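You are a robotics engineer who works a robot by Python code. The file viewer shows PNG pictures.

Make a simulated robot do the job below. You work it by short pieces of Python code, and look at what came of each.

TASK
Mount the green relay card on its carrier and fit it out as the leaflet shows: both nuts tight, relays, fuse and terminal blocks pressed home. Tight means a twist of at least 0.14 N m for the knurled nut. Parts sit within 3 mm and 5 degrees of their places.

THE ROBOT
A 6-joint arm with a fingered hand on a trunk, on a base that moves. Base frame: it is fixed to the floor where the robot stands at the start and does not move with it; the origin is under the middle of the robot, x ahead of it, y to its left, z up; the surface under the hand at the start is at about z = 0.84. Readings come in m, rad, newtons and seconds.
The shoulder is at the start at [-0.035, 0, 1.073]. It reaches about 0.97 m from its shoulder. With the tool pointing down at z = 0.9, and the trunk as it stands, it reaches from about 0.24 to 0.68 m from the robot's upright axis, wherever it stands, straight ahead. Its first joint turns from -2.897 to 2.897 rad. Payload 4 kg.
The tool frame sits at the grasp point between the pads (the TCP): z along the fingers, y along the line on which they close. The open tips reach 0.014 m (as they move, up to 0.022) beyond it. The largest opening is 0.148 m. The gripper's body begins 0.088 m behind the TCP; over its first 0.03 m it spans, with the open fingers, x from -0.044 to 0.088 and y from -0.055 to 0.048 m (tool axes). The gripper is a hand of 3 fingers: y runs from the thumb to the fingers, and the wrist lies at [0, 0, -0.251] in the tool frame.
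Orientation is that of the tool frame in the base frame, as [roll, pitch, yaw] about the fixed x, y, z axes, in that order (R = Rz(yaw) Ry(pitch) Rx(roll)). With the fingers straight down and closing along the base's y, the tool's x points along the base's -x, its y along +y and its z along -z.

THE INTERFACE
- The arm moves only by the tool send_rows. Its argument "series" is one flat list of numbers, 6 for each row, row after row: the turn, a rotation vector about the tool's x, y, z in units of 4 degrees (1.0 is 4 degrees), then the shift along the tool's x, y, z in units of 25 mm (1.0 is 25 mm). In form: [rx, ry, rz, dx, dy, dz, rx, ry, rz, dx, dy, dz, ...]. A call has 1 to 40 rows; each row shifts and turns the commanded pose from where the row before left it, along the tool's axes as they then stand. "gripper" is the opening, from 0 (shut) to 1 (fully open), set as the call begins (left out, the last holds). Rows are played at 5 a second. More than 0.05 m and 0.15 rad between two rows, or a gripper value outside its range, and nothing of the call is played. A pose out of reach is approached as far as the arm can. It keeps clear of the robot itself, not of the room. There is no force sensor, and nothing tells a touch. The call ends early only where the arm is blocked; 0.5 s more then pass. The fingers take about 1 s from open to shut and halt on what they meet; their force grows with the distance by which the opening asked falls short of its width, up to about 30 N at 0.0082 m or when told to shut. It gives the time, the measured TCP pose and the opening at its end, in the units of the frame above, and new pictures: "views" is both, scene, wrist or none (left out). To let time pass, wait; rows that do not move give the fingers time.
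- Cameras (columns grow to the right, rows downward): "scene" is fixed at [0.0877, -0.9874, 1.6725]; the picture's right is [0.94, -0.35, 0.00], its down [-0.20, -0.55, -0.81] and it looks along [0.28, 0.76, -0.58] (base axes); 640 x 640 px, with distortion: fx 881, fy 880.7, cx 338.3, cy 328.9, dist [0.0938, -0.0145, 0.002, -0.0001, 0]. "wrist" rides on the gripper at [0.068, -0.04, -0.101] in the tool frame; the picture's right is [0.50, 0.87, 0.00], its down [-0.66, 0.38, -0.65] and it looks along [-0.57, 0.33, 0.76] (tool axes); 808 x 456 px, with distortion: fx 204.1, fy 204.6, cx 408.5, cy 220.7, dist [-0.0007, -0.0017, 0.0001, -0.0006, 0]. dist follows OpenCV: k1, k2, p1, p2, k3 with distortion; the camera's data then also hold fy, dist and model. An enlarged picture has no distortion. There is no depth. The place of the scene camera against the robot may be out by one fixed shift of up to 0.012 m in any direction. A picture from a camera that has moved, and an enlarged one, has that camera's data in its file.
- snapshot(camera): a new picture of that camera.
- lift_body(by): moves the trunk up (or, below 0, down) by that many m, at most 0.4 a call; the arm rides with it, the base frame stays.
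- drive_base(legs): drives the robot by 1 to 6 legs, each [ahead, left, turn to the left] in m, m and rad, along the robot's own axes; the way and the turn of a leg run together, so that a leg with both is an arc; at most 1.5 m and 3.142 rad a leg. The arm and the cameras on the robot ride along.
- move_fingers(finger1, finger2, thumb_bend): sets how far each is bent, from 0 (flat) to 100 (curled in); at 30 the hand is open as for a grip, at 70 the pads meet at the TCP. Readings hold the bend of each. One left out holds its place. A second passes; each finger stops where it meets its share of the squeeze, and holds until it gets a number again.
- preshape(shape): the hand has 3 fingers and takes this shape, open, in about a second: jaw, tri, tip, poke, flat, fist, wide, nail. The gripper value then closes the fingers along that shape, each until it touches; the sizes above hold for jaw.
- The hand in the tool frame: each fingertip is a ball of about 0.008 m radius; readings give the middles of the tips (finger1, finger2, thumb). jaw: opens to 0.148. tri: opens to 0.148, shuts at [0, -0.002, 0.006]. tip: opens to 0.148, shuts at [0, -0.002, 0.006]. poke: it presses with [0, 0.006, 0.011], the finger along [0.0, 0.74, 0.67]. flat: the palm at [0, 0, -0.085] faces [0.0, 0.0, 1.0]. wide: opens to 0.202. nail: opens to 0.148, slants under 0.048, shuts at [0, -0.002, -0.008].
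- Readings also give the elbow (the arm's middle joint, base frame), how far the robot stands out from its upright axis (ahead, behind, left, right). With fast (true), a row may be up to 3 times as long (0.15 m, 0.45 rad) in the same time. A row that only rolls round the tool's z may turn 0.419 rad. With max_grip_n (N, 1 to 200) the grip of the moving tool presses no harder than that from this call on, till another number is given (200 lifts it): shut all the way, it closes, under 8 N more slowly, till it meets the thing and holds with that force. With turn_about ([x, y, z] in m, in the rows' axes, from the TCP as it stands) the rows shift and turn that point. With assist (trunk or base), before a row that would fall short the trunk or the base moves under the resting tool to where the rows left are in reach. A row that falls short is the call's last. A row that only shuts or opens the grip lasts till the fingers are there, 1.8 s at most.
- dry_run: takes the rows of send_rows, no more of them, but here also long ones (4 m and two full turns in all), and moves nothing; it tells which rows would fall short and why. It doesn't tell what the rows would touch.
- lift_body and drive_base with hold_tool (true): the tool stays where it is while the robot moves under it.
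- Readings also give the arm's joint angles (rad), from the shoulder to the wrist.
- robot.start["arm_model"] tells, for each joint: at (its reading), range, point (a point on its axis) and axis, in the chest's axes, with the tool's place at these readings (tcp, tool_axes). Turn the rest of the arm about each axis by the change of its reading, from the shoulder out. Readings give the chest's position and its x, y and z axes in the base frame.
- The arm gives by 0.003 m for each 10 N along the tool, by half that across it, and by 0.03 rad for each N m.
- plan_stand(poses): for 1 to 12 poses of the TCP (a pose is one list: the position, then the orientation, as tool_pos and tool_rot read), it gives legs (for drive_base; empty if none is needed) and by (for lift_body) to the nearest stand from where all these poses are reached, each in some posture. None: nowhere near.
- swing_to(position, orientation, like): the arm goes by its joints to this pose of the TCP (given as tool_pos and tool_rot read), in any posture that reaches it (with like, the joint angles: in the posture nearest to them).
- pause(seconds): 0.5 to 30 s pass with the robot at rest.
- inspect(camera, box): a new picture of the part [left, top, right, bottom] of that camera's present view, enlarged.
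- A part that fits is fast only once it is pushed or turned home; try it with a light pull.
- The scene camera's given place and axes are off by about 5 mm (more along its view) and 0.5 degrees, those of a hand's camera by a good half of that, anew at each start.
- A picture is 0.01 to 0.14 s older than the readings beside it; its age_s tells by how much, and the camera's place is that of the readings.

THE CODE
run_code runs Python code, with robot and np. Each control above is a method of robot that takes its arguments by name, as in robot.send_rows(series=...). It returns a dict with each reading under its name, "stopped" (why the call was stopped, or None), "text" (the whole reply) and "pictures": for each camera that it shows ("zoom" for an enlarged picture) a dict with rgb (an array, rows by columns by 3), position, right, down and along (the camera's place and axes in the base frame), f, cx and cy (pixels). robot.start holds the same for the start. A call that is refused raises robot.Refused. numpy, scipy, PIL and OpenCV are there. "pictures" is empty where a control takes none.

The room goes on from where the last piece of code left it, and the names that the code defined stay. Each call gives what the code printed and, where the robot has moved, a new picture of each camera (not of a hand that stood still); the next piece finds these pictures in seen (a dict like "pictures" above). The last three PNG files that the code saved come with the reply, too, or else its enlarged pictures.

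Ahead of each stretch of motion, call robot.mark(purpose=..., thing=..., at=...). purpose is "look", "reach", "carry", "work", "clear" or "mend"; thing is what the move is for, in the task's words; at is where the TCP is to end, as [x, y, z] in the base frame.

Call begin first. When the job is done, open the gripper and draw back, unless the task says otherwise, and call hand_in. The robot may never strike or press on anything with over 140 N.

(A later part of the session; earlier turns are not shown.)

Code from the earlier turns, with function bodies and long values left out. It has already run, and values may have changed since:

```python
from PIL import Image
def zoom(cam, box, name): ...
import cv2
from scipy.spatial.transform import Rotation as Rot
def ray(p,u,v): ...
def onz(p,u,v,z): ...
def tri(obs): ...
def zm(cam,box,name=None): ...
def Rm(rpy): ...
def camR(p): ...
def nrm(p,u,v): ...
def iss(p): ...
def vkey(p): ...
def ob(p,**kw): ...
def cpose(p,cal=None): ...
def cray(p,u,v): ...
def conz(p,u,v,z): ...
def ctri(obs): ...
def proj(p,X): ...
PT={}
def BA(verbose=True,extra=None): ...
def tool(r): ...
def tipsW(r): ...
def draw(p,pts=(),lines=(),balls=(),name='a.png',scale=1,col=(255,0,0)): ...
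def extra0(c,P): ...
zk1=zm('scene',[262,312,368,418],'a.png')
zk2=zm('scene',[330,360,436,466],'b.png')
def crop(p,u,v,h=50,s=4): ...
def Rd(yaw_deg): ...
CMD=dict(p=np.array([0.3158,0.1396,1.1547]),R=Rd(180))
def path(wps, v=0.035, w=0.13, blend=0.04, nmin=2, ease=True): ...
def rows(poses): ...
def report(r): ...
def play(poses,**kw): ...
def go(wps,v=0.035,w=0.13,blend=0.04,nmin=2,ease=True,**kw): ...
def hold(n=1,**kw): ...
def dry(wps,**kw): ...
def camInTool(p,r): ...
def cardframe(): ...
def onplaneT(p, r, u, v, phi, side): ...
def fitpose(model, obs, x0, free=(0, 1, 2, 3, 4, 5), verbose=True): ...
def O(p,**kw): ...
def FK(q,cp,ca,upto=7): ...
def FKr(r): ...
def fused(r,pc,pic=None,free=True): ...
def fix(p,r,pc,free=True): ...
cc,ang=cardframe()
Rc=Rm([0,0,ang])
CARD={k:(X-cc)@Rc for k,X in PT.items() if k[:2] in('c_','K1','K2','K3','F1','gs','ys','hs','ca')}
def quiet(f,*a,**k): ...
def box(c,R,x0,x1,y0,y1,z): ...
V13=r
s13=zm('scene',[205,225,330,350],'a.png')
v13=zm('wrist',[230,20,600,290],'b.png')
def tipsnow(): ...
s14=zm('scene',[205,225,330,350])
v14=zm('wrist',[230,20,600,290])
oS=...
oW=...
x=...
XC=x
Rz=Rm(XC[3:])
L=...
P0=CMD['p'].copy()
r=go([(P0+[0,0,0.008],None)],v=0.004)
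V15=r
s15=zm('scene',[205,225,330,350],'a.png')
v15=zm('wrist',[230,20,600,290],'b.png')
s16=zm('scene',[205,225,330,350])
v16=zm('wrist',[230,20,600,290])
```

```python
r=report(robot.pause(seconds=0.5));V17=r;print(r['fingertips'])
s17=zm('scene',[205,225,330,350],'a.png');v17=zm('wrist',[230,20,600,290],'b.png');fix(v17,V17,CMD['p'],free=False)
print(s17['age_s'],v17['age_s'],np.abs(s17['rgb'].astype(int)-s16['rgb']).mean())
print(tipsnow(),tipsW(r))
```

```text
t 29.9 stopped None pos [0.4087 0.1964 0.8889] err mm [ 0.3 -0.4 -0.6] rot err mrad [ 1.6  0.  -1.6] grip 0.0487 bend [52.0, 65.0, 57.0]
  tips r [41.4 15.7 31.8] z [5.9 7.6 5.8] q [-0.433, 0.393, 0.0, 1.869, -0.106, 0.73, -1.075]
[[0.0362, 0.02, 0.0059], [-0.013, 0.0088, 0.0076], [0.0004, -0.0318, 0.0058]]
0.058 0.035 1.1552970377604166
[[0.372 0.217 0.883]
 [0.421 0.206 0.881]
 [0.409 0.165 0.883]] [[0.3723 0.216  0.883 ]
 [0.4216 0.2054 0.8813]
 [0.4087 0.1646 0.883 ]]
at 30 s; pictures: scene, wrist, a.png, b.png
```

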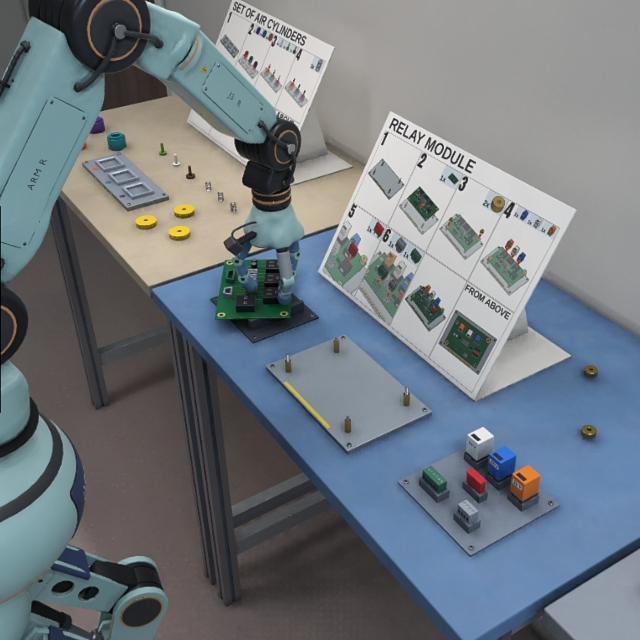

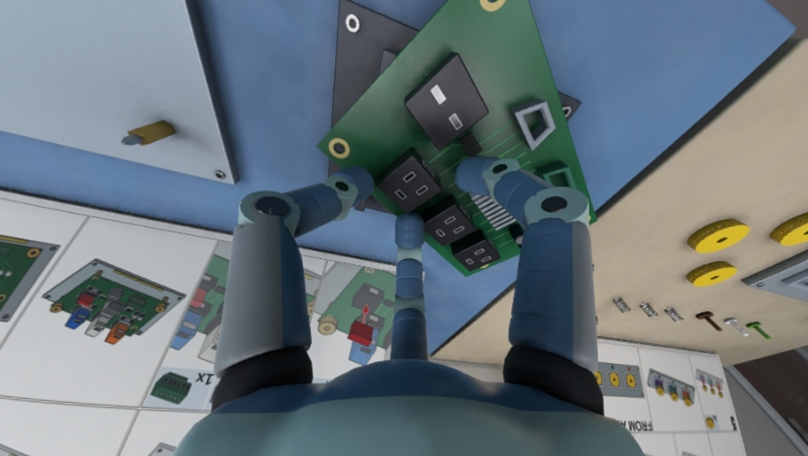

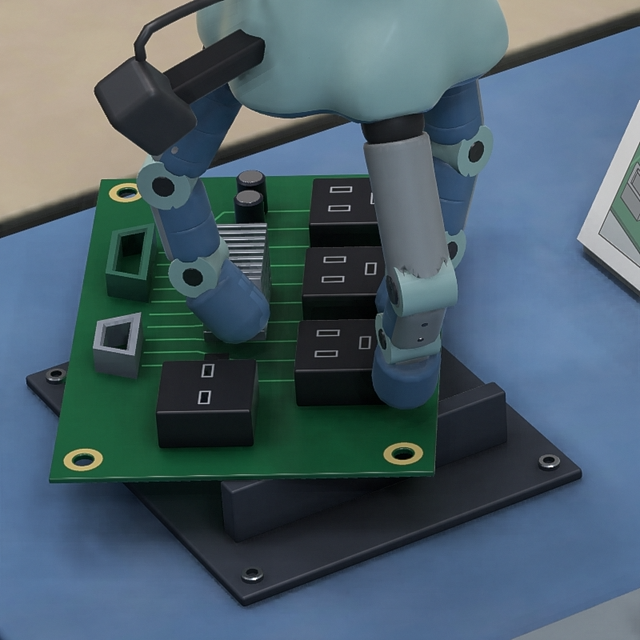

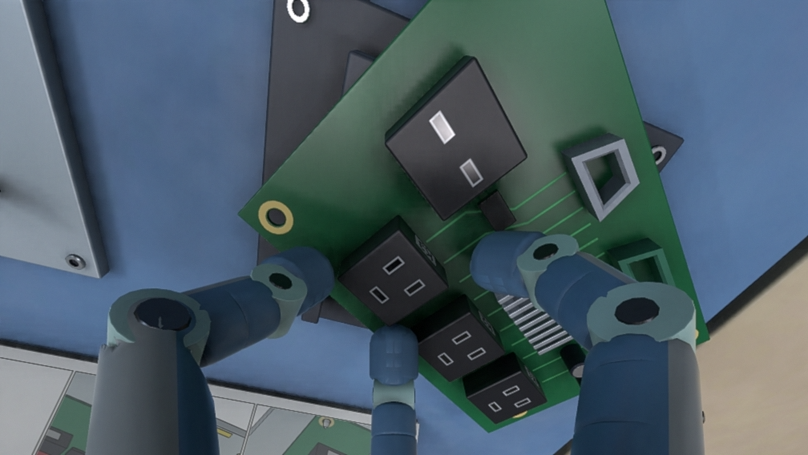

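```python
oS=O(s17,c_hnl=(124,192),c_hnr=(83,460),c_hfr=(402,454),c_nl=(100,179),c_nr=(50,480),c_fr=(436,472),K1a=(341,189),K1b=(340,208),K2a=(335,259),K2b=(333,278),K2c=(370,268),K3a=(328,332),K3b=(326,353),K3c=(364,343),F1a=(208,371),F1b=(205,397),cap1=(251,178),cap2=(249,198))
oW=O(v17,K1a=(522,404),K1b=(511,391),K1c=(495,407),K2a=(476,354),K2b=(461,337),K2c=(446,358),K3a=(414,288),K3b=(394,266),K3c=(379,295),F1a=(471,172),F1b=(441,127),c_fl=(487,432),c_hfr=(276,217),c_fr=(238,213),c_nl=(710,340))
for o_ in (oS,oW,oS+oW):
    x=fitpose(CARD,o_,np.r_[XC[:3],0,0,-0.3])
XC=x
print(((tipsW(V17)-XC[:3])@Rm(XC[3:])*1000).round(1))
zr=cc[2]-0.0016
for nm,uv in dict(r_back=(506,390),r_back2=(491,383),r_front=(232,492),r_front2=(221,483)).items():
    X=conz(s17,*uv,zr);print(nm,X,((X-cc)@Rc*1000).round(1),((X-XC[:3])@Rm(XC[3:])*1000).round(1))
for nm,uv in dict(l_front=(90,350)).items():
    X=conz(s13,*uv,zr);print(nm,X,((X-cc)@Rc*1000).round(1))
print('card centre in rest frame',((XC[:3]-cc)@Rc*1000).round(1))
```

```text
pos [0.3813 0.2346 0.8681] deg [  0.1   -0.01 -19.29] rms 0.81 max 2.4
pos [0.3815 0.2373 0.8668] deg [  0.07   0.16 -19.56] rms 0.68 max 1.6
pos [0.3819 0.2374 0.8664] deg [  0.22  -0.04 -19.39] rms 0.9 max 2.9
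[[ -1.9 -23.3  16.8]
 [ 48.1 -16.9  15. ]
 [ 49.5 -59.7  16.9]]
r_back [0.4451 0.1702 0.8646] [ 50.3 -48.6  -1.6] [ 82.  -42.4  -1.6]
r_back2 [0.4419 0.1758 0.8646] [ 48.4 -42.4  -1.6] [ 77.1 -38.2  -1.6]
r_front [0.3476 0.1468 0.8646] [-50.  -49.5  -1.6] [ -2.3 -96.8  -1.4]
r_front2 [0.3457 0.1528 0.8646] [-50.5 -43.2  -1.6] [ -6.  -91.8  -1.4]
l_front [0.3259 0.2414 0.8646] [-49.8  47.6  -1.6]
card centre in rest frame [ 3.8 31.1  0.1]
at 30 s; pictures: none, as the robot has not moved
```

```python
Rz=Rm([0,0,XC[5]])
g=XC[:3]+Rz@np.array([0.0495,0.0045,0.0155])
Rg=Rd(90+np.degrees(XC[5]))
robot.mark(purpose='mend',thing='green relay card',at=[float(a) for a in g])
P0=CMD['p'].copy()
r=go([(P0+[0,0,0.024],None),(np.r_[g[:2],0.913],Rg)],v=0.012,w=0.145,blend=0.004,max_grip_n=15)
r=report(robot.move_fingers(finger1=68,finger2=68,thumb_bend=33))
print(r['fingertips'])
print(((tipsW(r)-XC[:3])@Rz*1000).round(1))
V18=r
v18=zm('wrist',[200,20,570,290]);fix(v18,r,CMD['p'],free=False)
L=[box(XC[:3],Rz,15.5,44.8,-53,-24,14.5),box(XC[:3],Rz,15.5,44.8,-9,20,14.5),box(XC[:3],Rz,-17,3,-13.5,20.3,23.7),box(XC[:3],Rz,-27,2.3,-76,-47,14.5)]
draw(v18,lines=L,balls=[(t,0.008) for t in tipsW(r)],pts=[XC[:3]+Rm(XC[3:])@v for v in CARD.values()],name='b.png',scale=1.3)
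s18=zm('scene',[205,215,330,340])
draw(s18,lines=L,balls=[(t,0.008) for t in tipsW(r)],name='a.png',scale=1.3)
```

```text
t 33.9 stopped None pos [0.4307 0.2246 0.9128] err mm [ 0.7 -0.6 -0.2] rot err mrad [-3.4 -0.5  0.7] grip 0.0487 bend [52.0, 66.0, 57.0]
  tips r [41.4 14.2 31.8] z [5.9 8.  5.8] q [-0.471, 0.422, 0.0, 1.73, -0.103, 0.843, 0.874]
t 35.1 stopped None pos [0.4306 0.2245 0.9127] err mm [ 0.6 -0.7 -0.3] rot err mrad [-1.7  1.2  2.7] grip 0.0667 bend [60.0, 68.0, 42.0]
  tips r [23.2 11.9 66.7] z [8.3 7.  7.3] q [-0.471, 0.422, 0.0, 1.73, -0.103, 0.843, 0.873]
[[0.02, 0.0118, 0.0083], [-0.0104, 0.0058, 0.007], [-0.0002, -0.0667, 0.0073]]
[[ 62.   24.   38. ]
 [ 56.1  -6.4  39.4]
 [-16.4   3.6  39.1]]
at 35 s; pictures: scene, wrist, b.png, a.png
```

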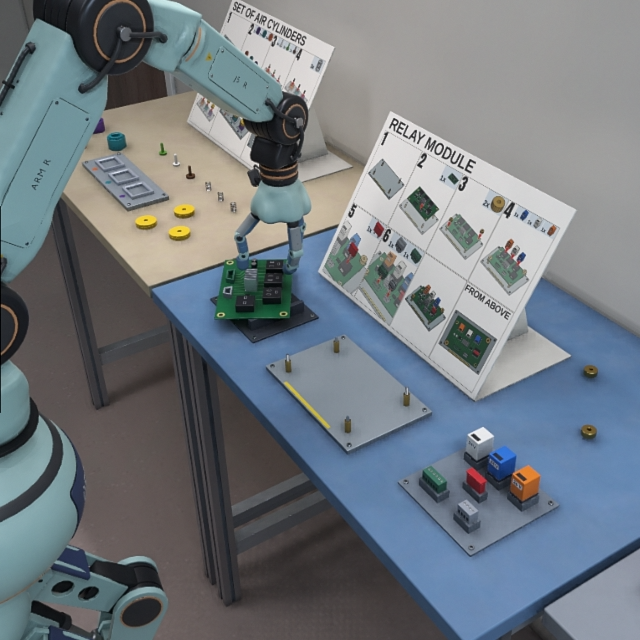

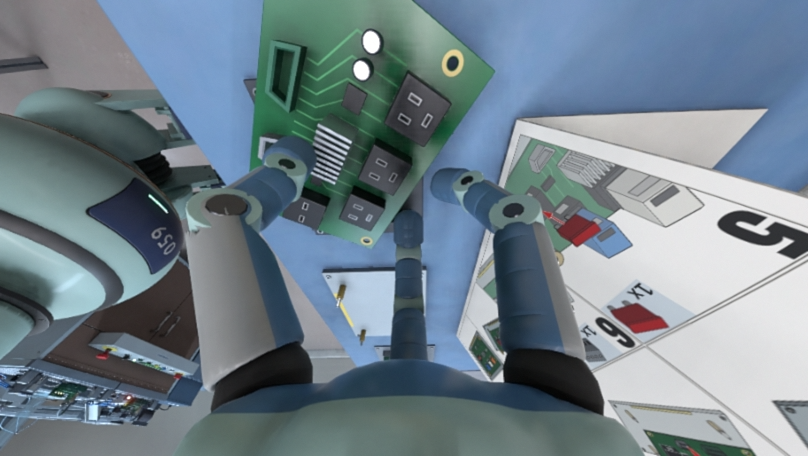

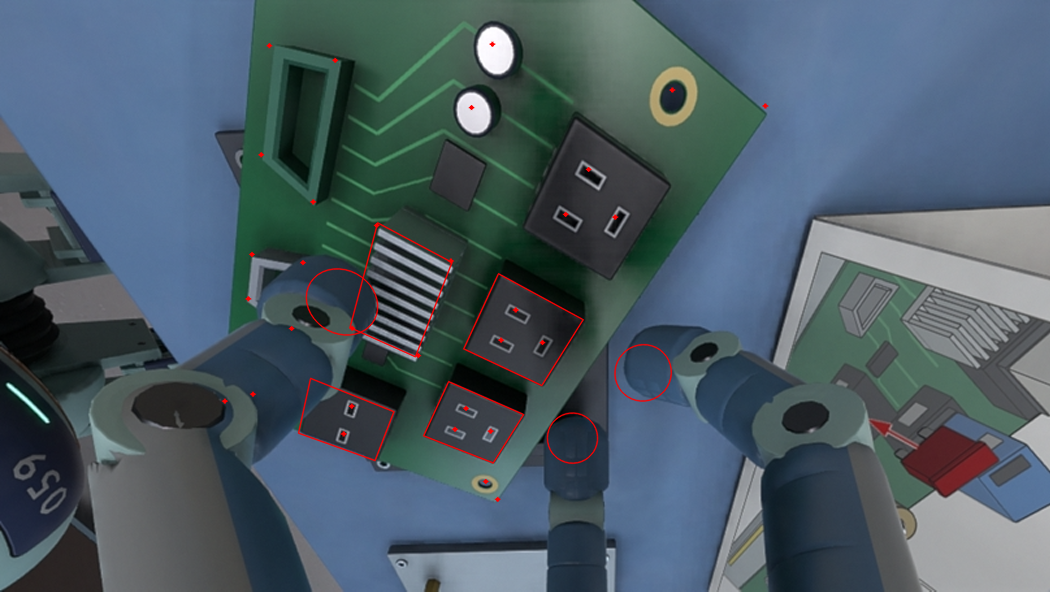

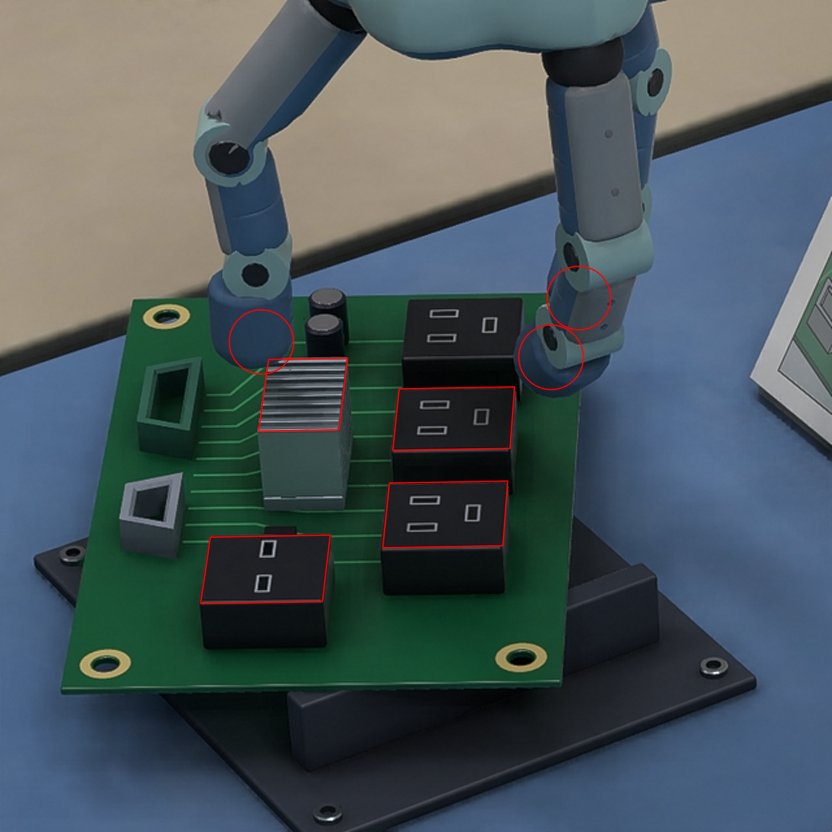

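```python
R,o=tool(V18)
print(((tipsnow()-o)@R*1000).round(1))
print(V18['text'])
```

```text
[[ 21.7  11.9   7.6]
 [ -9.1   5.7   5.7]
 [  1.2 -67.8   6.7]]
time: 35.1
tool_pos: [0.4306, 0.2245, 0.9127]
tool_rot: [-3.141, 0.002, 1.235]
grip_width: 0.0667
shape: fingers
bend: [60.0, 68.0, 42.0]
fingertips: [[0.02, 0.0118, 0.0083], [-0.0104, 0.0058, 0.007], [-0.0002, -0.0667, 0.0073]]
joint angles: [-0.471, 0.422, 0.0, 1.73, -0.103, 0.843, 0.873]
elbow: [0.1862, 0.0832, 1.3675]
trunk travel left (down, up): [-0.225, 0.092]
robot x, y, heading: [-0.0007, 0.0035, 0.003]
stands out: [0.49, 0.302, 0.355, 0.26]
chest position: [-0.0648, -0.0008, 1.0786]
chest axes: [[0.9857, 0.0, -0.1686], [0.0, 1.0, 0.0], [0.1686, 0.0, 0.9857]]
at 35 s; pictures: scene, wrist
```

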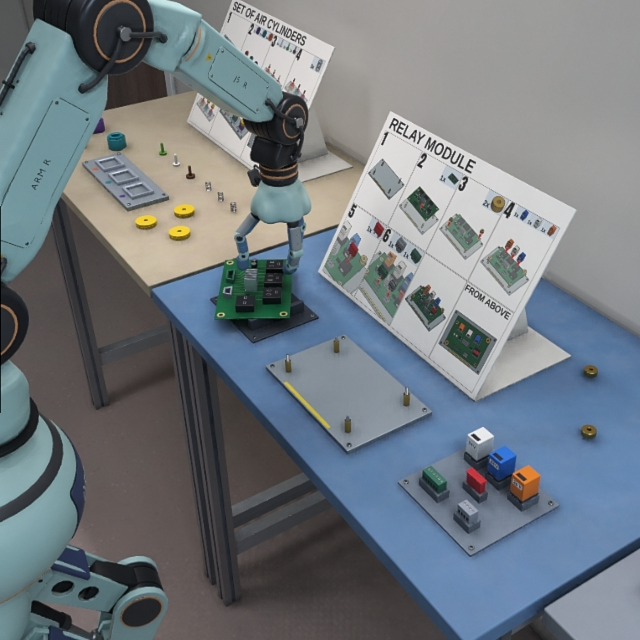

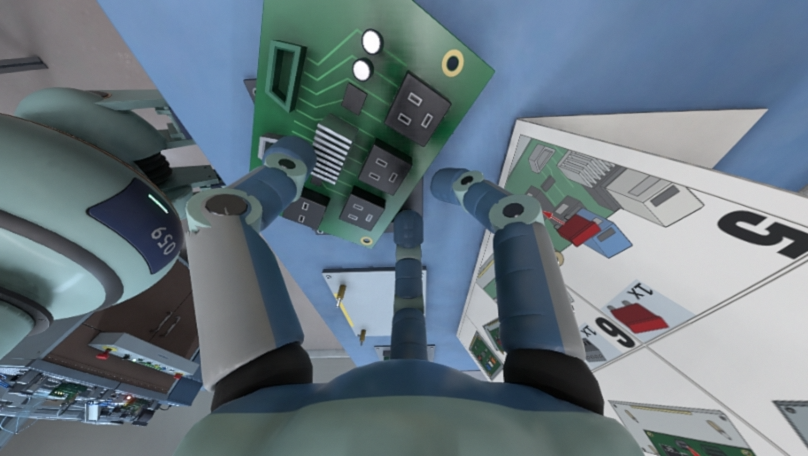

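```python
r=report(robot.pause(seconds=0.5));print(r['fingertips'])
```

```text
t 35.6 stopped None pos [0.4306 0.2245 0.9127] err mm [ 0.6 -0.7 -0.3] rot err mrad [-1.7  1.2  2.7] grip 0.0662 bend [67.0, 68.0, 37.0]
  tips r [13.6 11.9 74.2] z [5.8 7.  7. ] q [-0.471, 0.422, 0.0, 1.73, -0.103, 0.843, 0.873]
[[0.0122, 0.006, 0.0058], [-0.0104, 0.0058, 0.007], [0.0002, -0.0742, 0.007]]
at 36 s; pictures: scene, wrist
```

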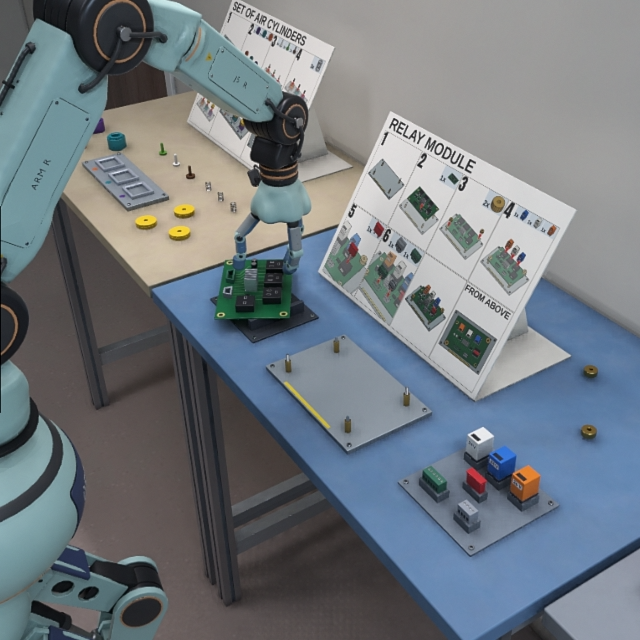

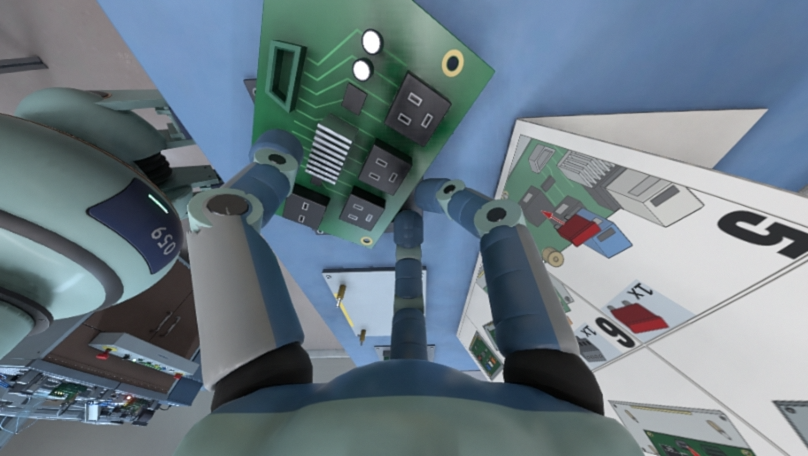

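```python
g=XC[:3]+Rz@np.array([0.0480,0.0050,0.0155])
r=go([(g,None)],v=0.008)
print(r['fingertips'])
print(((tipsW(r)-XC[:3])@Rz*1000).round(1))
V19=r
v19=zm('wrist',[200,20,570,290]);fix(v19,r,CMD['p'],free=False)
draw(v19,lines=L,balls=[(t,0.008) for t in tipsW(r)],name='b.png',scale=1.3)
s19=zm('scene',[205,215,330,340])
draw(s19,lines=L,balls=[(t,0.008) for t in tipsW(r)],name='a.png',scale=1.3)
```

```text
t 37.3 stopped None pos [0.4295 0.2249 0.8807] err mm [ 0.7 -1.3 -1.2] rot err mrad [-1.   3.1  2.7] grip 0.0775 bend [68.0, 68.0, 33.0]
  tips r [11.9 12.6 86.1] z [6.4 5.4 4.5] q [-0.468, 0.471, 0.0, 1.751, -0.11, 0.773, 0.878]
[[0.0103, 0.006, 0.0064], [-0.0111, 0.006, 0.0054], [0.0008, -0.0861, 0.0045]]
[[ 55.   14.4   7.9]
 [ 55.1  -7.    9. ]
 [-37.    4.6  10.1]]
at 37 s; pictures: scene, wrist, b.png, a.png
```

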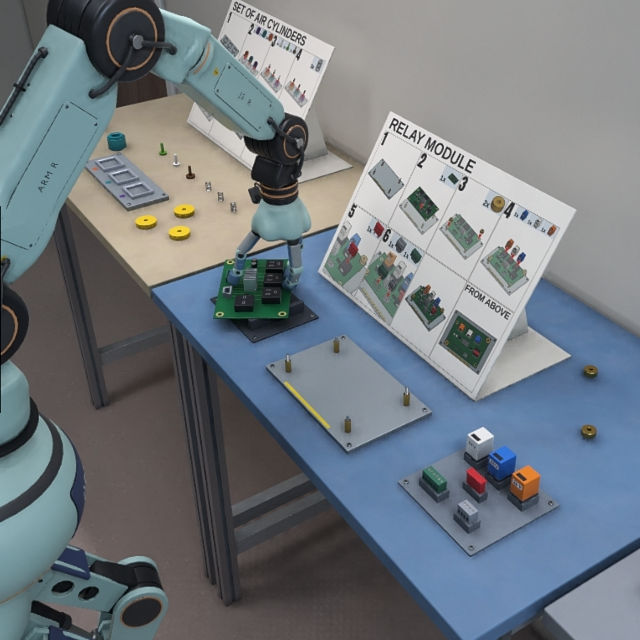

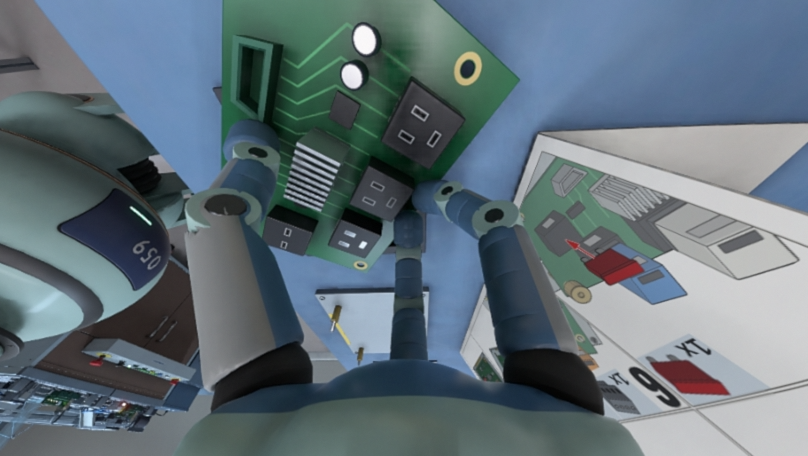

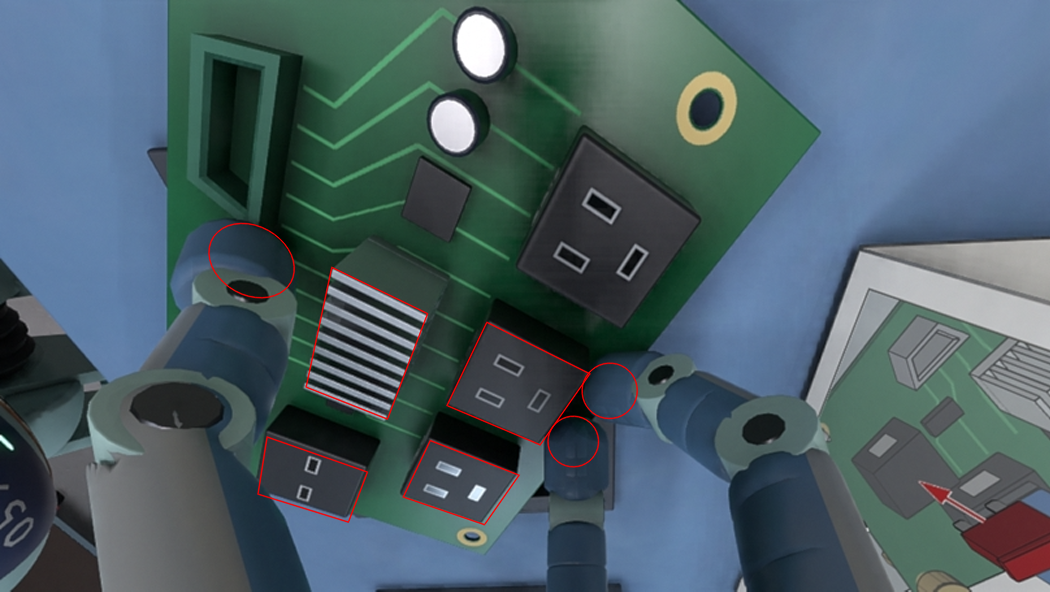

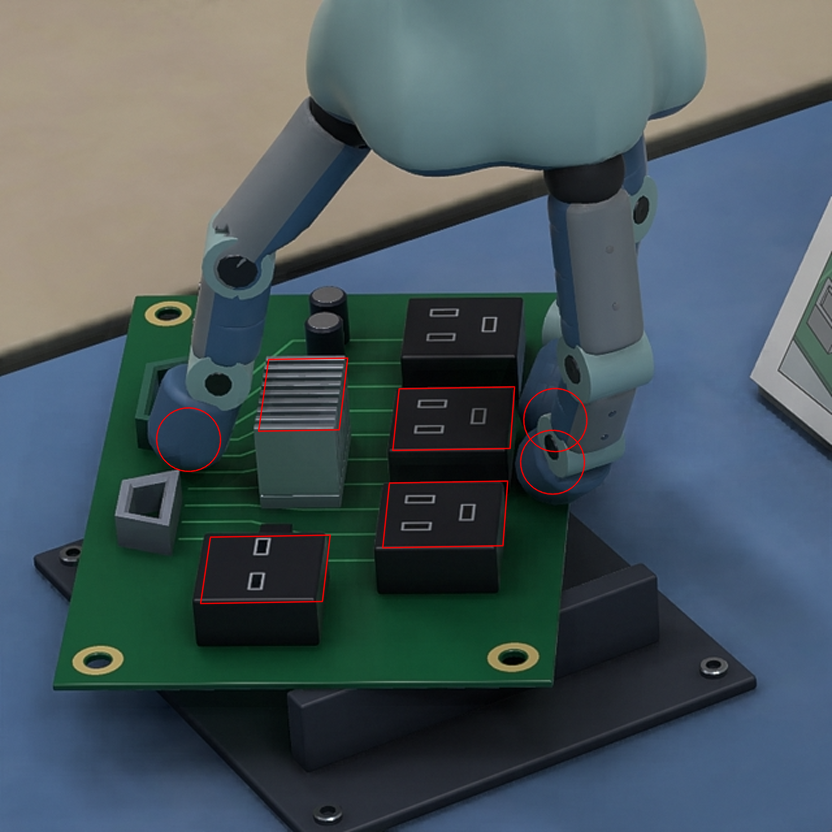

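```python
r=go([(CMD['p']+Rz@np.array([0,0.002,0.0005]),None)],nmin=1,ease=False)
r=report(robot.move_fingers(thumb_bend=48));print(r['fingertips'])
r=report(robot.pause(seconds=1.0));print(r['fingertips'])
V20=r
v20=zm('wrist',[200,20,570,290],'b.png');fix(v20,r,CMD['p'],free=False)
s20=zm('scene',[205,215,330,340],'a.png')
```

```text
t 38.0 stopped None pos [0.4303 0.2282 0.882 ] err mm [ 0.8  0.2 -0.4] rot err mrad [-1.   3.1  2.7] grip 0.0733 bend [68.0, 68.0, 33.0]
  tips r [11.9 12.6 81.2] z [6.4 5.4 5.5] q [-0.471, 0.473, 0.0, 1.745, -0.11, 0.778, 0.88]
t 39.1 stopped None pos [0.4297 0.2293 0.8828] err mm [0.2 1.3 0.4] rot err mrad [-2.4 -0.8  2.7] grip 0.0592 bend [66.0, 67.0, 47.0]
  tips r [13.8 13.  64.3] z [7.1 6.7 8.5] q [-0.473, 0.471, 0.0, 1.747, -0.113, 0.777, 0.885]
[[0.0109, 0.0085, 0.0071], [-0.0097, 0.0086, 0.0067], [0.0, -0.0643, 0.0085]]
t 40.1 stopped None pos [0.4297 0.2294 0.8829] err mm [0.2 1.4 0.5] rot err mrad [-2.4 -0.8  2.7] grip 0.0593 bend [66.0, 67.0, 47.0]
  tips r [13.8 13.  64.3] z [7.1 6.7 8.5] q [-0.473, 0.471, 0.0, 1.747, -0.112, 0.778, 0.885]
[[0.0109, 0.0085, 0.0071], [-0.0097, 0.0086, 0.0067], [0.0, -0.0643, 0.0085]]
at 40 s; pictures: scene, wrist, b.png, a.png
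```

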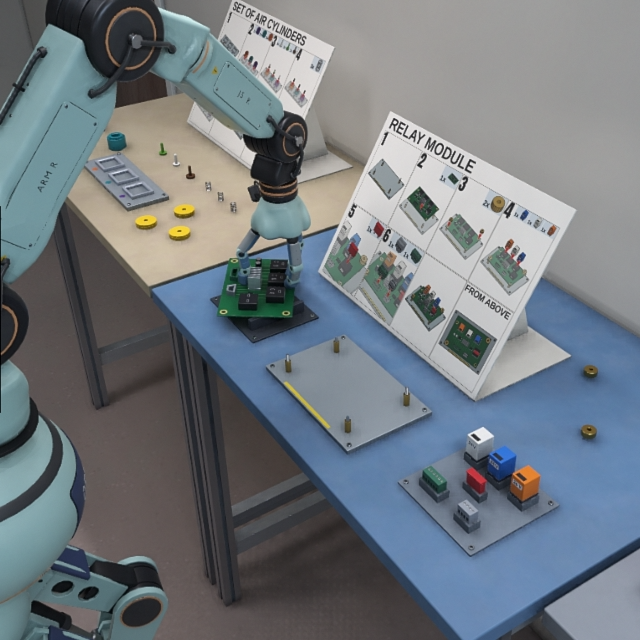

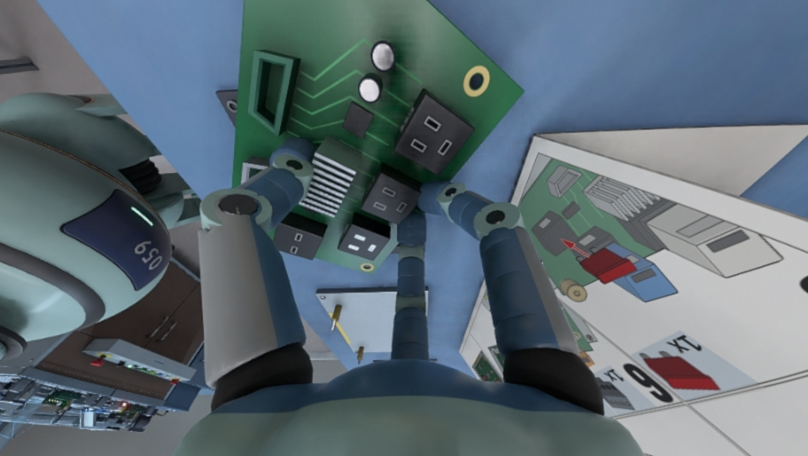

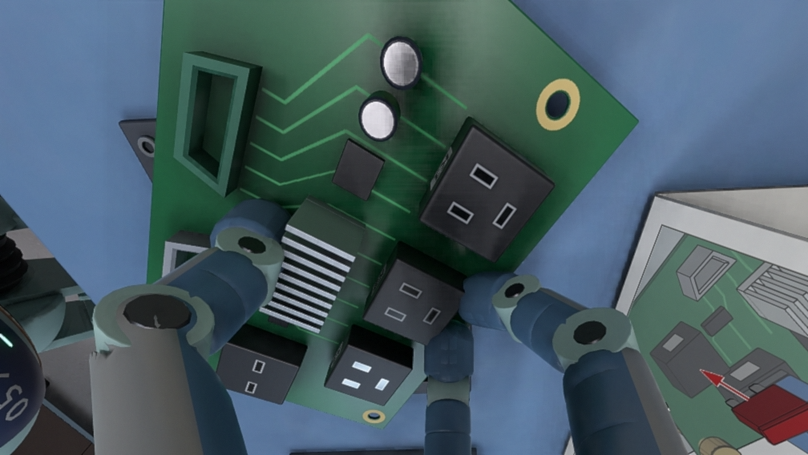

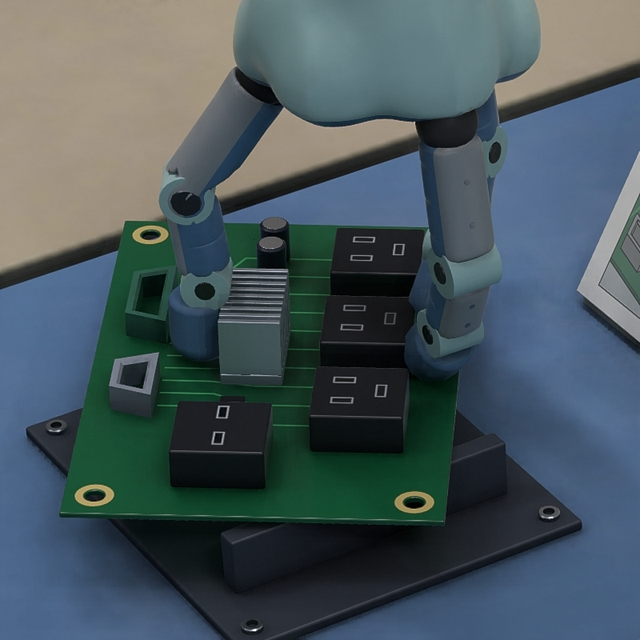

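```python
P0=CMD['p'].copy()
robot.mark(purpose='carry',thing='green relay card',at=[0.484,-0.026,0.887])
r=go([(P0+[0,0,0.010],None)],v=0.004)
V21=r;print(r['fingertips'])
s21=zm('scene',[205,215,330,340],'a.png')
v21=zm('wrist',[200,20,570,290],'b.png');fix(v21,r,CMD['p'],free=False)
```

```text
t 41.4 stopped None pos [0.4286 0.2278 0.8909] err mm [-0.9 -0.2 -1.5] rot err mrad [-2.4 -0.8  2.7] grip 0.0591 bend [66.0, 67.0, 47.0]
  tips r [13.8 13.  64.3] z [7.1 6.7 8.5] q [-0.475, 0.456, 0.0, 1.742, -0.11, 0.796, 0.883]
[[0.0109, 0.0085, 0.0071], [-0.0097, 0.0086, 0.0067], [0.0, -0.0643, 0.0085]]
at 41 s; pictures: scene, wrist, a.png, b.png
```

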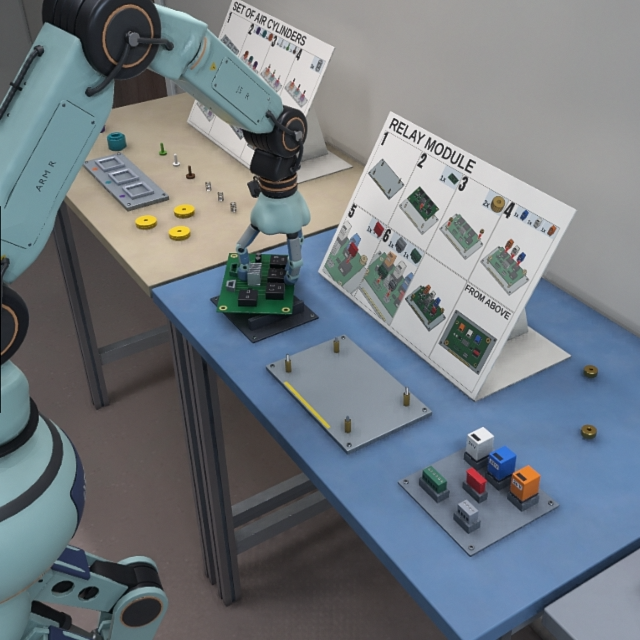

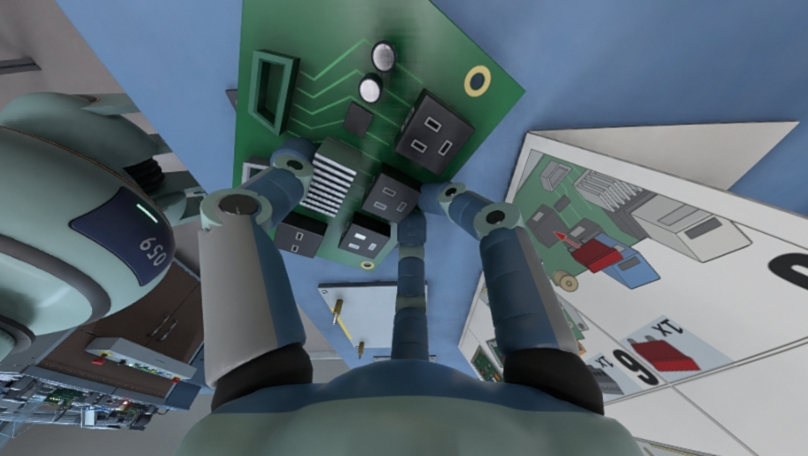

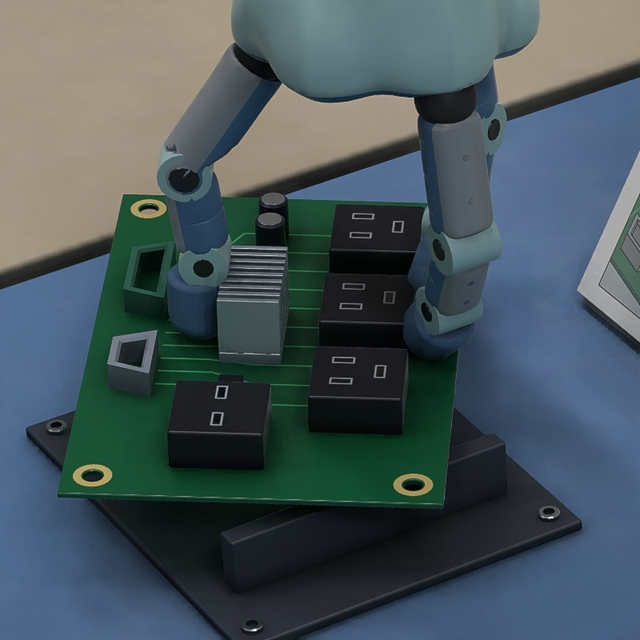

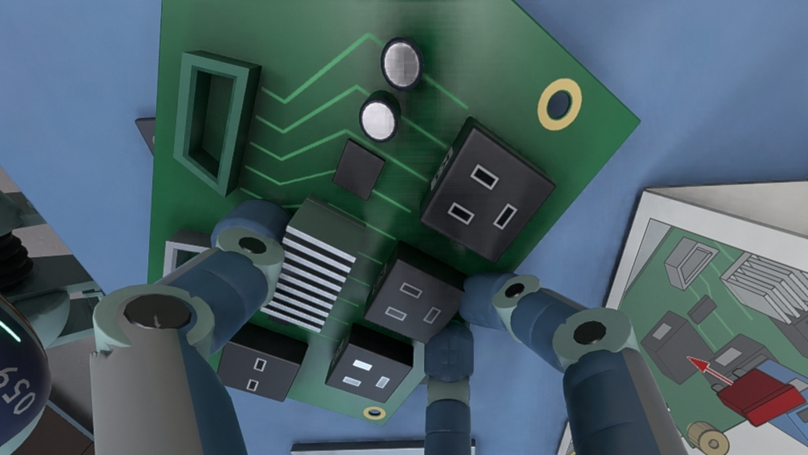

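```python
oS=O(s21,c_hnl=(148,209),c_hnr=(92,476),c_hfr=(413,485),c_nl=(124,194),c_nr=(58,494),c_fr=(444,504),K1a=(364,216),K1b=(361,235),K1c=(398,227),K2a=(354,286),K2b=(352,307),K2c=(389,297),K3a=(344,360),K3b=(341,381),K3c=(380,372),F1a=(221,392),F1b=(217,418),cap1=(273,200),cap2=(271,220))
oW=O(v21,K1a=(484,176),K1b=(461,213),K1c=(504,216),K2a=(411,290),K2b=(396,314),K2c=(432,316),K3a=(363,365),K3b=(352,382),K3c=(382,383),F1a=(260,365),F1b=(253,385),c_fl=(641,120),c_hfl=(560,104),c_hfr=(374,413),cap1=(402,65),cap2=(379,121))
for o_ in (oS,oW,oS+oW):
    x=fitpose(CARD,o_,np.r_[XC[:3],0,0,-0.35])
def inhand(x,pic):
    R,o=pic['tool'];return R.T@Rm(x[3:]),R.T@(x[:3]-o)
HR,Ht=inhand(x,v21);print(Ht,np.degrees(Rot.from_matrix(HR@Rd(90).T if False else Rd(90)@HR).as_rotvec()))
print(((tipsW(V21)-x[:3])@Rm(x[3:])*1000).round(1))
def kabsch2(A,B):
    a,b=A.mean(0),B.mean(0);H=(A-a)[:,:2].T@(B-b)[:,:2];th=np.arctan2(H[0,1]-H[1,0],H[0,0]+H[1,1]);R=Rm([0,0,th]);t=b-R@a
    return t,th,((A@R.T+t-B)*1000).round(2)
def target():
    A=np.array([CARD[k] for k in['c_hnl','c_hnr','c_hfr','c_hfl']]);B=np.array([PT[k] for k in['st_nl','pin_nr','st_fr','pin_fl']])
    return kabsch2(A,B)
tC,thC,e=target();print(tC,np.degrees(thC),e,PT['st_nl'],PT['st_fr'],PT['s_nl'])
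```

```text
pos [0.3876 0.2353 0.8769] deg [  0.3    2.19 -21.01] rms 0.57 max 1.2
pos [0.3882 0.2368 0.8759] deg [  0.1    2.06 -20.88] rms 0.52 max 1.1
pos [0.3881 0.2369 0.8759] deg [  0.31   2.23 -20.97] rms 0.61 max 1.2
[-0.0051 -0.0417  0.0157] [ 0.4586  2.3227 -1.7379]
[[ 48.9  17.2   9.7]
 [ 49.6  -3.4  10.3]
 [-23.4   4.1   5.4]]
[ 0.4382 -0.0437  0.878 ] 13.151789952134694 [[ 0.19  0.08 -2.22]
 [-0.05 -0.02  2.18]
 [ 0.15 -0.27 -1.9 ]
 [-0.29  0.21  1.94]] [0.3708 0.0229 0.8801] [ 0.5052 -0.1102  0.8799] [0.3519 0.0432 0.8497]
at 41 s; pictures: none, as the robot has not moved
```

```python
def zon(p,u,v,xy):
    o,d=cray(p,u,v);t=((np.array(xy[:2])-o[:2])@d[:2])/(d[:2]@d[:2]);return (o+t*d)[2]
print('hex tops',zon(zk1,156,293,PT['st_nl']),zon(zk1,449,177,PT['pin_fl']),zon(zk2,107,367,PT['pin_nr']),zon(zk2,463,206,PT['st_fr']))
def toolfor(pos,Rw,HR,Ht):
    R=Rw@HR.T;return np.array(pos)-R@Ht,R
RCt=Rm([0,0,thC])
pH,RH=toolfor([tC[0],tC[1],0.8885],RCt,HR,Ht)
print(pH)
robot.mark(purpose='carry',thing='green relay card',at=[float(a) for a in pH-[0,0,0.0185]])
P0=CMD['p'].copy()
r=go([(P0+[0.004,-0.012,0.028],None),(pH+[0,0,0.02],RH),(pH,None)],v=0.025,w=0.08,blend=0.02)
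V22=r;print(r['fingertips'])
s22=zm('scene',[268,300,438,470],'a.png')
v22=zm('wrist',[200,20,570,290],'b.png');fix(v22,r,CMD['p'],free=False)
```

```text
hex tops 0.868313351209137 0.8677787558489113 0.8667601117209686 0.8671568627103907
[ 0.4765 -0.0281  0.9058]
t 44.5 stopped None pos [ 0.4777 -0.0291  0.9055] err mm [ 1.2 -1.  -0.3] rot err mrad [-1.6  4.6 -4.5] grip 0.0591 bend [66.0, 67.0, 47.0]
  tips r [13.8 13.  64.3] z [7.1 6.7 8.5] q [0.059, 0.387, 0.0, 1.785, 0.017, 0.759, -0.328]
[[0.0109, 0.0085, 0.0071], [-0.0097, 0.0086, 0.0067], [0.0, -0.0643, 0.0085]]
at 45 s; pictures: scene, wrist, a.png, b.png
```

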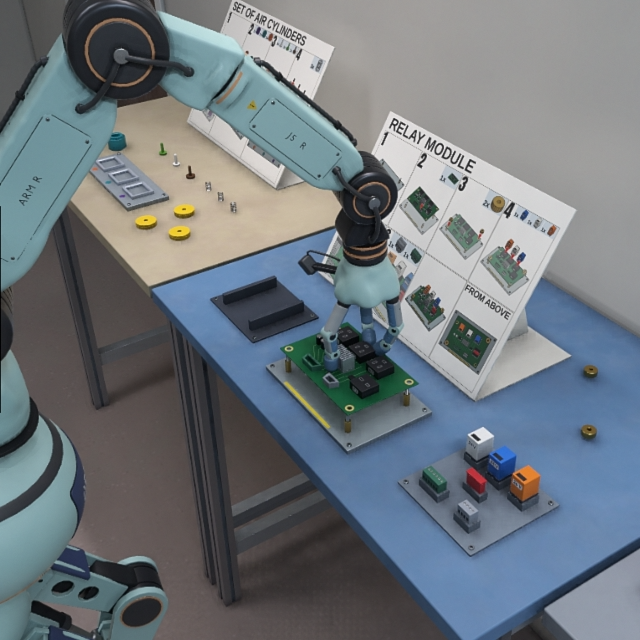

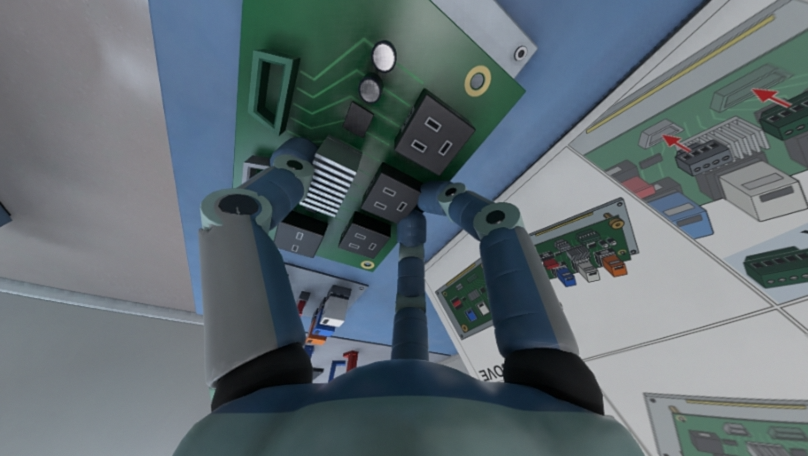

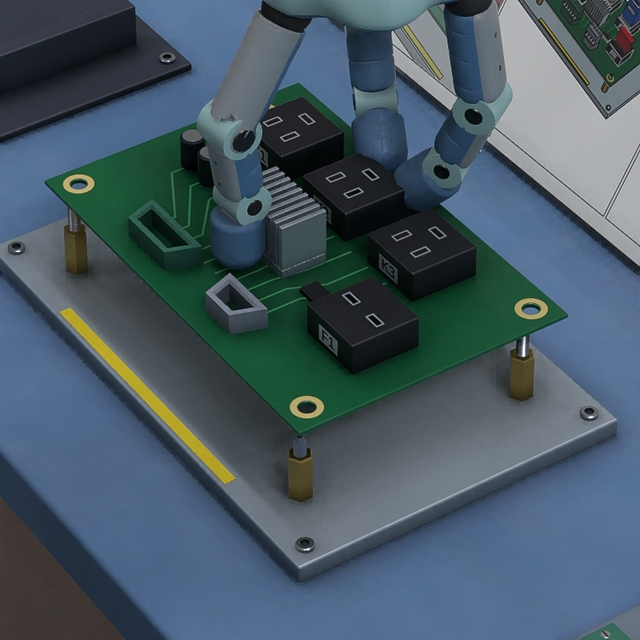

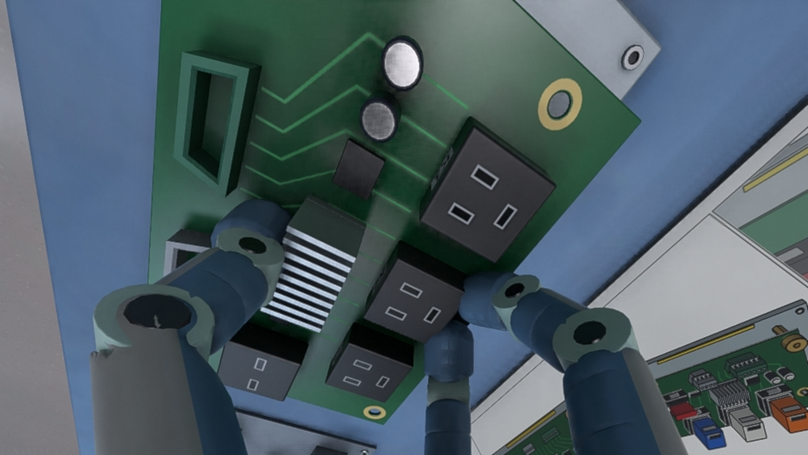

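```python
oS=O(s22,c_hnl=(79,184),c_hnr=(307,407),c_hfr=(531,309),c_nl=(45,181),c_nr=(297,433),c_fr=(568,314),c_fl=(300,84),K1a=(273,123),K1b=(290,137),K1c=(306,119),K2a=(335,177),K2b=(355,193),K2c=(371,174),K3a=(401,236),K3b=(421,253),K3c=(438,232),F1a=(350,299),F1b=(375,320))
oW=O(v22,K1a=(484,176),K1b=(461,213),K1c=(504,216),K2a=(411,290),K2b=(396,314),K2c=(432,316),K3a=(363,365),K3b=(352,381),K3c=(382,382),F1a=(260,364),F1b=(253,385),c_fl=(641,120),c_hfl=(560,104),c_hfr=(374,412),cap1=(402,65),cap2=(379,121))
for o_ in (oS,oW,oS+oW):
    x=fitpose(CARD,o_,np.r_[tC[:2],0.8885,0,0,thC]);print('   off',((x[:3]-tC)@RCt*1000).round(2),np.degrees(x[5]-thC).round(2))
print('s_fl in wrist',proj(v22,PT['s_fl']),'seen (632,57)',(conz(v22,632,57,PT['s_fl'][2])-PT['s_fl'])*1000)
for k,uv in dict(s_nl=(16,246),s_nr=(305,544),s_fr=(589,412)).items(): print(k,proj(s22,PT[k]),uv)
```

```text
pos [ 0.44   -0.0469  0.8911] deg [-0.16  0.15 12.76] rms 0.72 max 1.5
   off [ 1.   -3.48 13.13] -0.39
pos [ 0.4399 -0.0449  0.8888] deg [-0.03  0.34 12.94] rms 0.48 max 1.0
   off [ 1.42 -1.49 10.89] -0.21
pos [ 0.4402 -0.0448  0.8892] deg [-0.05  0.36 13.05] rms 1.13 max 3.3
   off [ 1.74 -1.54 11.29] -0.1
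s_fl in wrist [[634.3049  58.9928]] seen (632,57) [-1.1238 -0.3337  0.    ]
s_nl [[ 16.0897 246.5404]] (16, 246)
s_nr [[305.0303 543.4161]] (305, 544)
s_fr [[588.907 411.963]] (589, 412)
at 45 s; pictures: none, as the robot has not moved
```

```python
def nudge(center,dpos,drot=(0,0,0)):
    Q=Rot.from_rotvec(drot).as_matrix()
    return np.array(center)+Q@(CMD['p']-center)+dpos,Q@CMD['R']
p,R=nudge(x[:3],RCt@np.array([-0.0025,0.0012,-0.0055]),RCt@np.radians([0.05,-0.3,0.25]))
r=go([(p,R)],v=0.004)
V23=r
s23=zm('scene',[268,300,438,470],'a.png')
v23=zm('wrist',[200,20,570,290],'b.png');fix(v23,r,CMD['p'],free=False)
import scipy.ndimage as ndi
def track(p0,p1,u,v,du=0,dv=0,h=11,s=14):
    g=lambda p:cv2.cvtColor(p['rgb'],cv2.COLOR_RGB2GRAY).astype(np.float32)
    A=cv2.getRectSubPix(g(p0),(2*h+1,2*h+1),(float(u),float(v)));B=cv2.getRectSubPix(g(p1),(2*(h+s)+1,)*2,(float(u+du),float(v+dv)))
    M=cv2.matchTemplate(B,A,cv2.TM_CCOEFF_NORMED);j,i=np.unravel_index(M.argmax(),M.shape)
    sub=lambda a,b,c:0.5*(a-c)/(a-2*b+c) if a-2*b+c!=0 else 0
    di=sub(*M[j,i-1:i+2]) if 0<i<2*s else 0;dj=sub(*M[j-1:j+2,i]) if 0<j<2*s else 0
    return u+du+i-s+di,v+dv+j-s+dj,M.max()
def retrack(obs,p1,du=0,dv=0,**k):
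    out=[]
    for p,n,u,v in obs:
        a,b,q=track(p,p1,u,v,du,dv,**k)
        if q>0.75: out.append((p1,n,a,b))
    return out
oS2=retrack(oS,s23,-4,8);oW2=retrack(oW,v23);print(len(oS2),len(oW2))
for o_ in (oS2,oW2,oS2+oW2):
    x=fitpose(CARD,o_,np.r_[tC[:2],0.8835,0,0,thC]);print('   off',((x[:3]-tC)@RCt*1000).round(2),np.degrees(x[5]-thC).round(2))
xw=quiet(fitpose,CARD,oW2,x);xs=quiet(fitpose,CARD,oS2,xw,free=(0,1,5));print('scene at wrist height',((xs[:3]-tC)@RCt*1000).round(2),np.degrees(xs[5]-thC).round(2))
a,b,q=track(v22,v23,632,57,*(proj(v23,PT['s_fl'])[0]-proj(v22,PT['s_fl'])[0]));print(q,((conz(v23,a,b,PT['s_fl'][2])-PT['s_fl'])@RCt*1000).round(2))
```

```text
t 45.6 stopped None pos [ 0.473  -0.0263  0.8995] err mm [-0.6  1.1 -1. ] rot err mrad [-3.1  3.4  0.1] grip 0.0591 bend [66.0, 67.0, 47.0]
  tips r [13.8 13.  64.3] z [7.1 6.7 8.5] q [0.058, 0.386, 0.0, 1.812, 0.019, 0.733, -0.335]
17 15
pos [ 0.4363 -0.0449  0.8832] deg [-0.09 -0.08 13.28] rms 0.7 max 1.5
   off [-2.12 -0.72  5.24] 0.13
pos [ 0.435  -0.0422  0.8826] deg [-0.03 -0.2  13.53] rms 0.6 max 1.7
   off [-2.76  2.27  4.61] 0.38
pos [ 0.4361 -0.0429  0.8816] deg [ 0.04 -0.   13.73] rms 2.14 max 6.4
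   off [-1.82  1.31  3.63] 0.58
scene at wrist height [-1.66 -0.06  4.61] 0.14
0.9491901 [-1.63  1.18  0.  ]
at 46 s; pictures: scene, wrist, a.png, b.png
```

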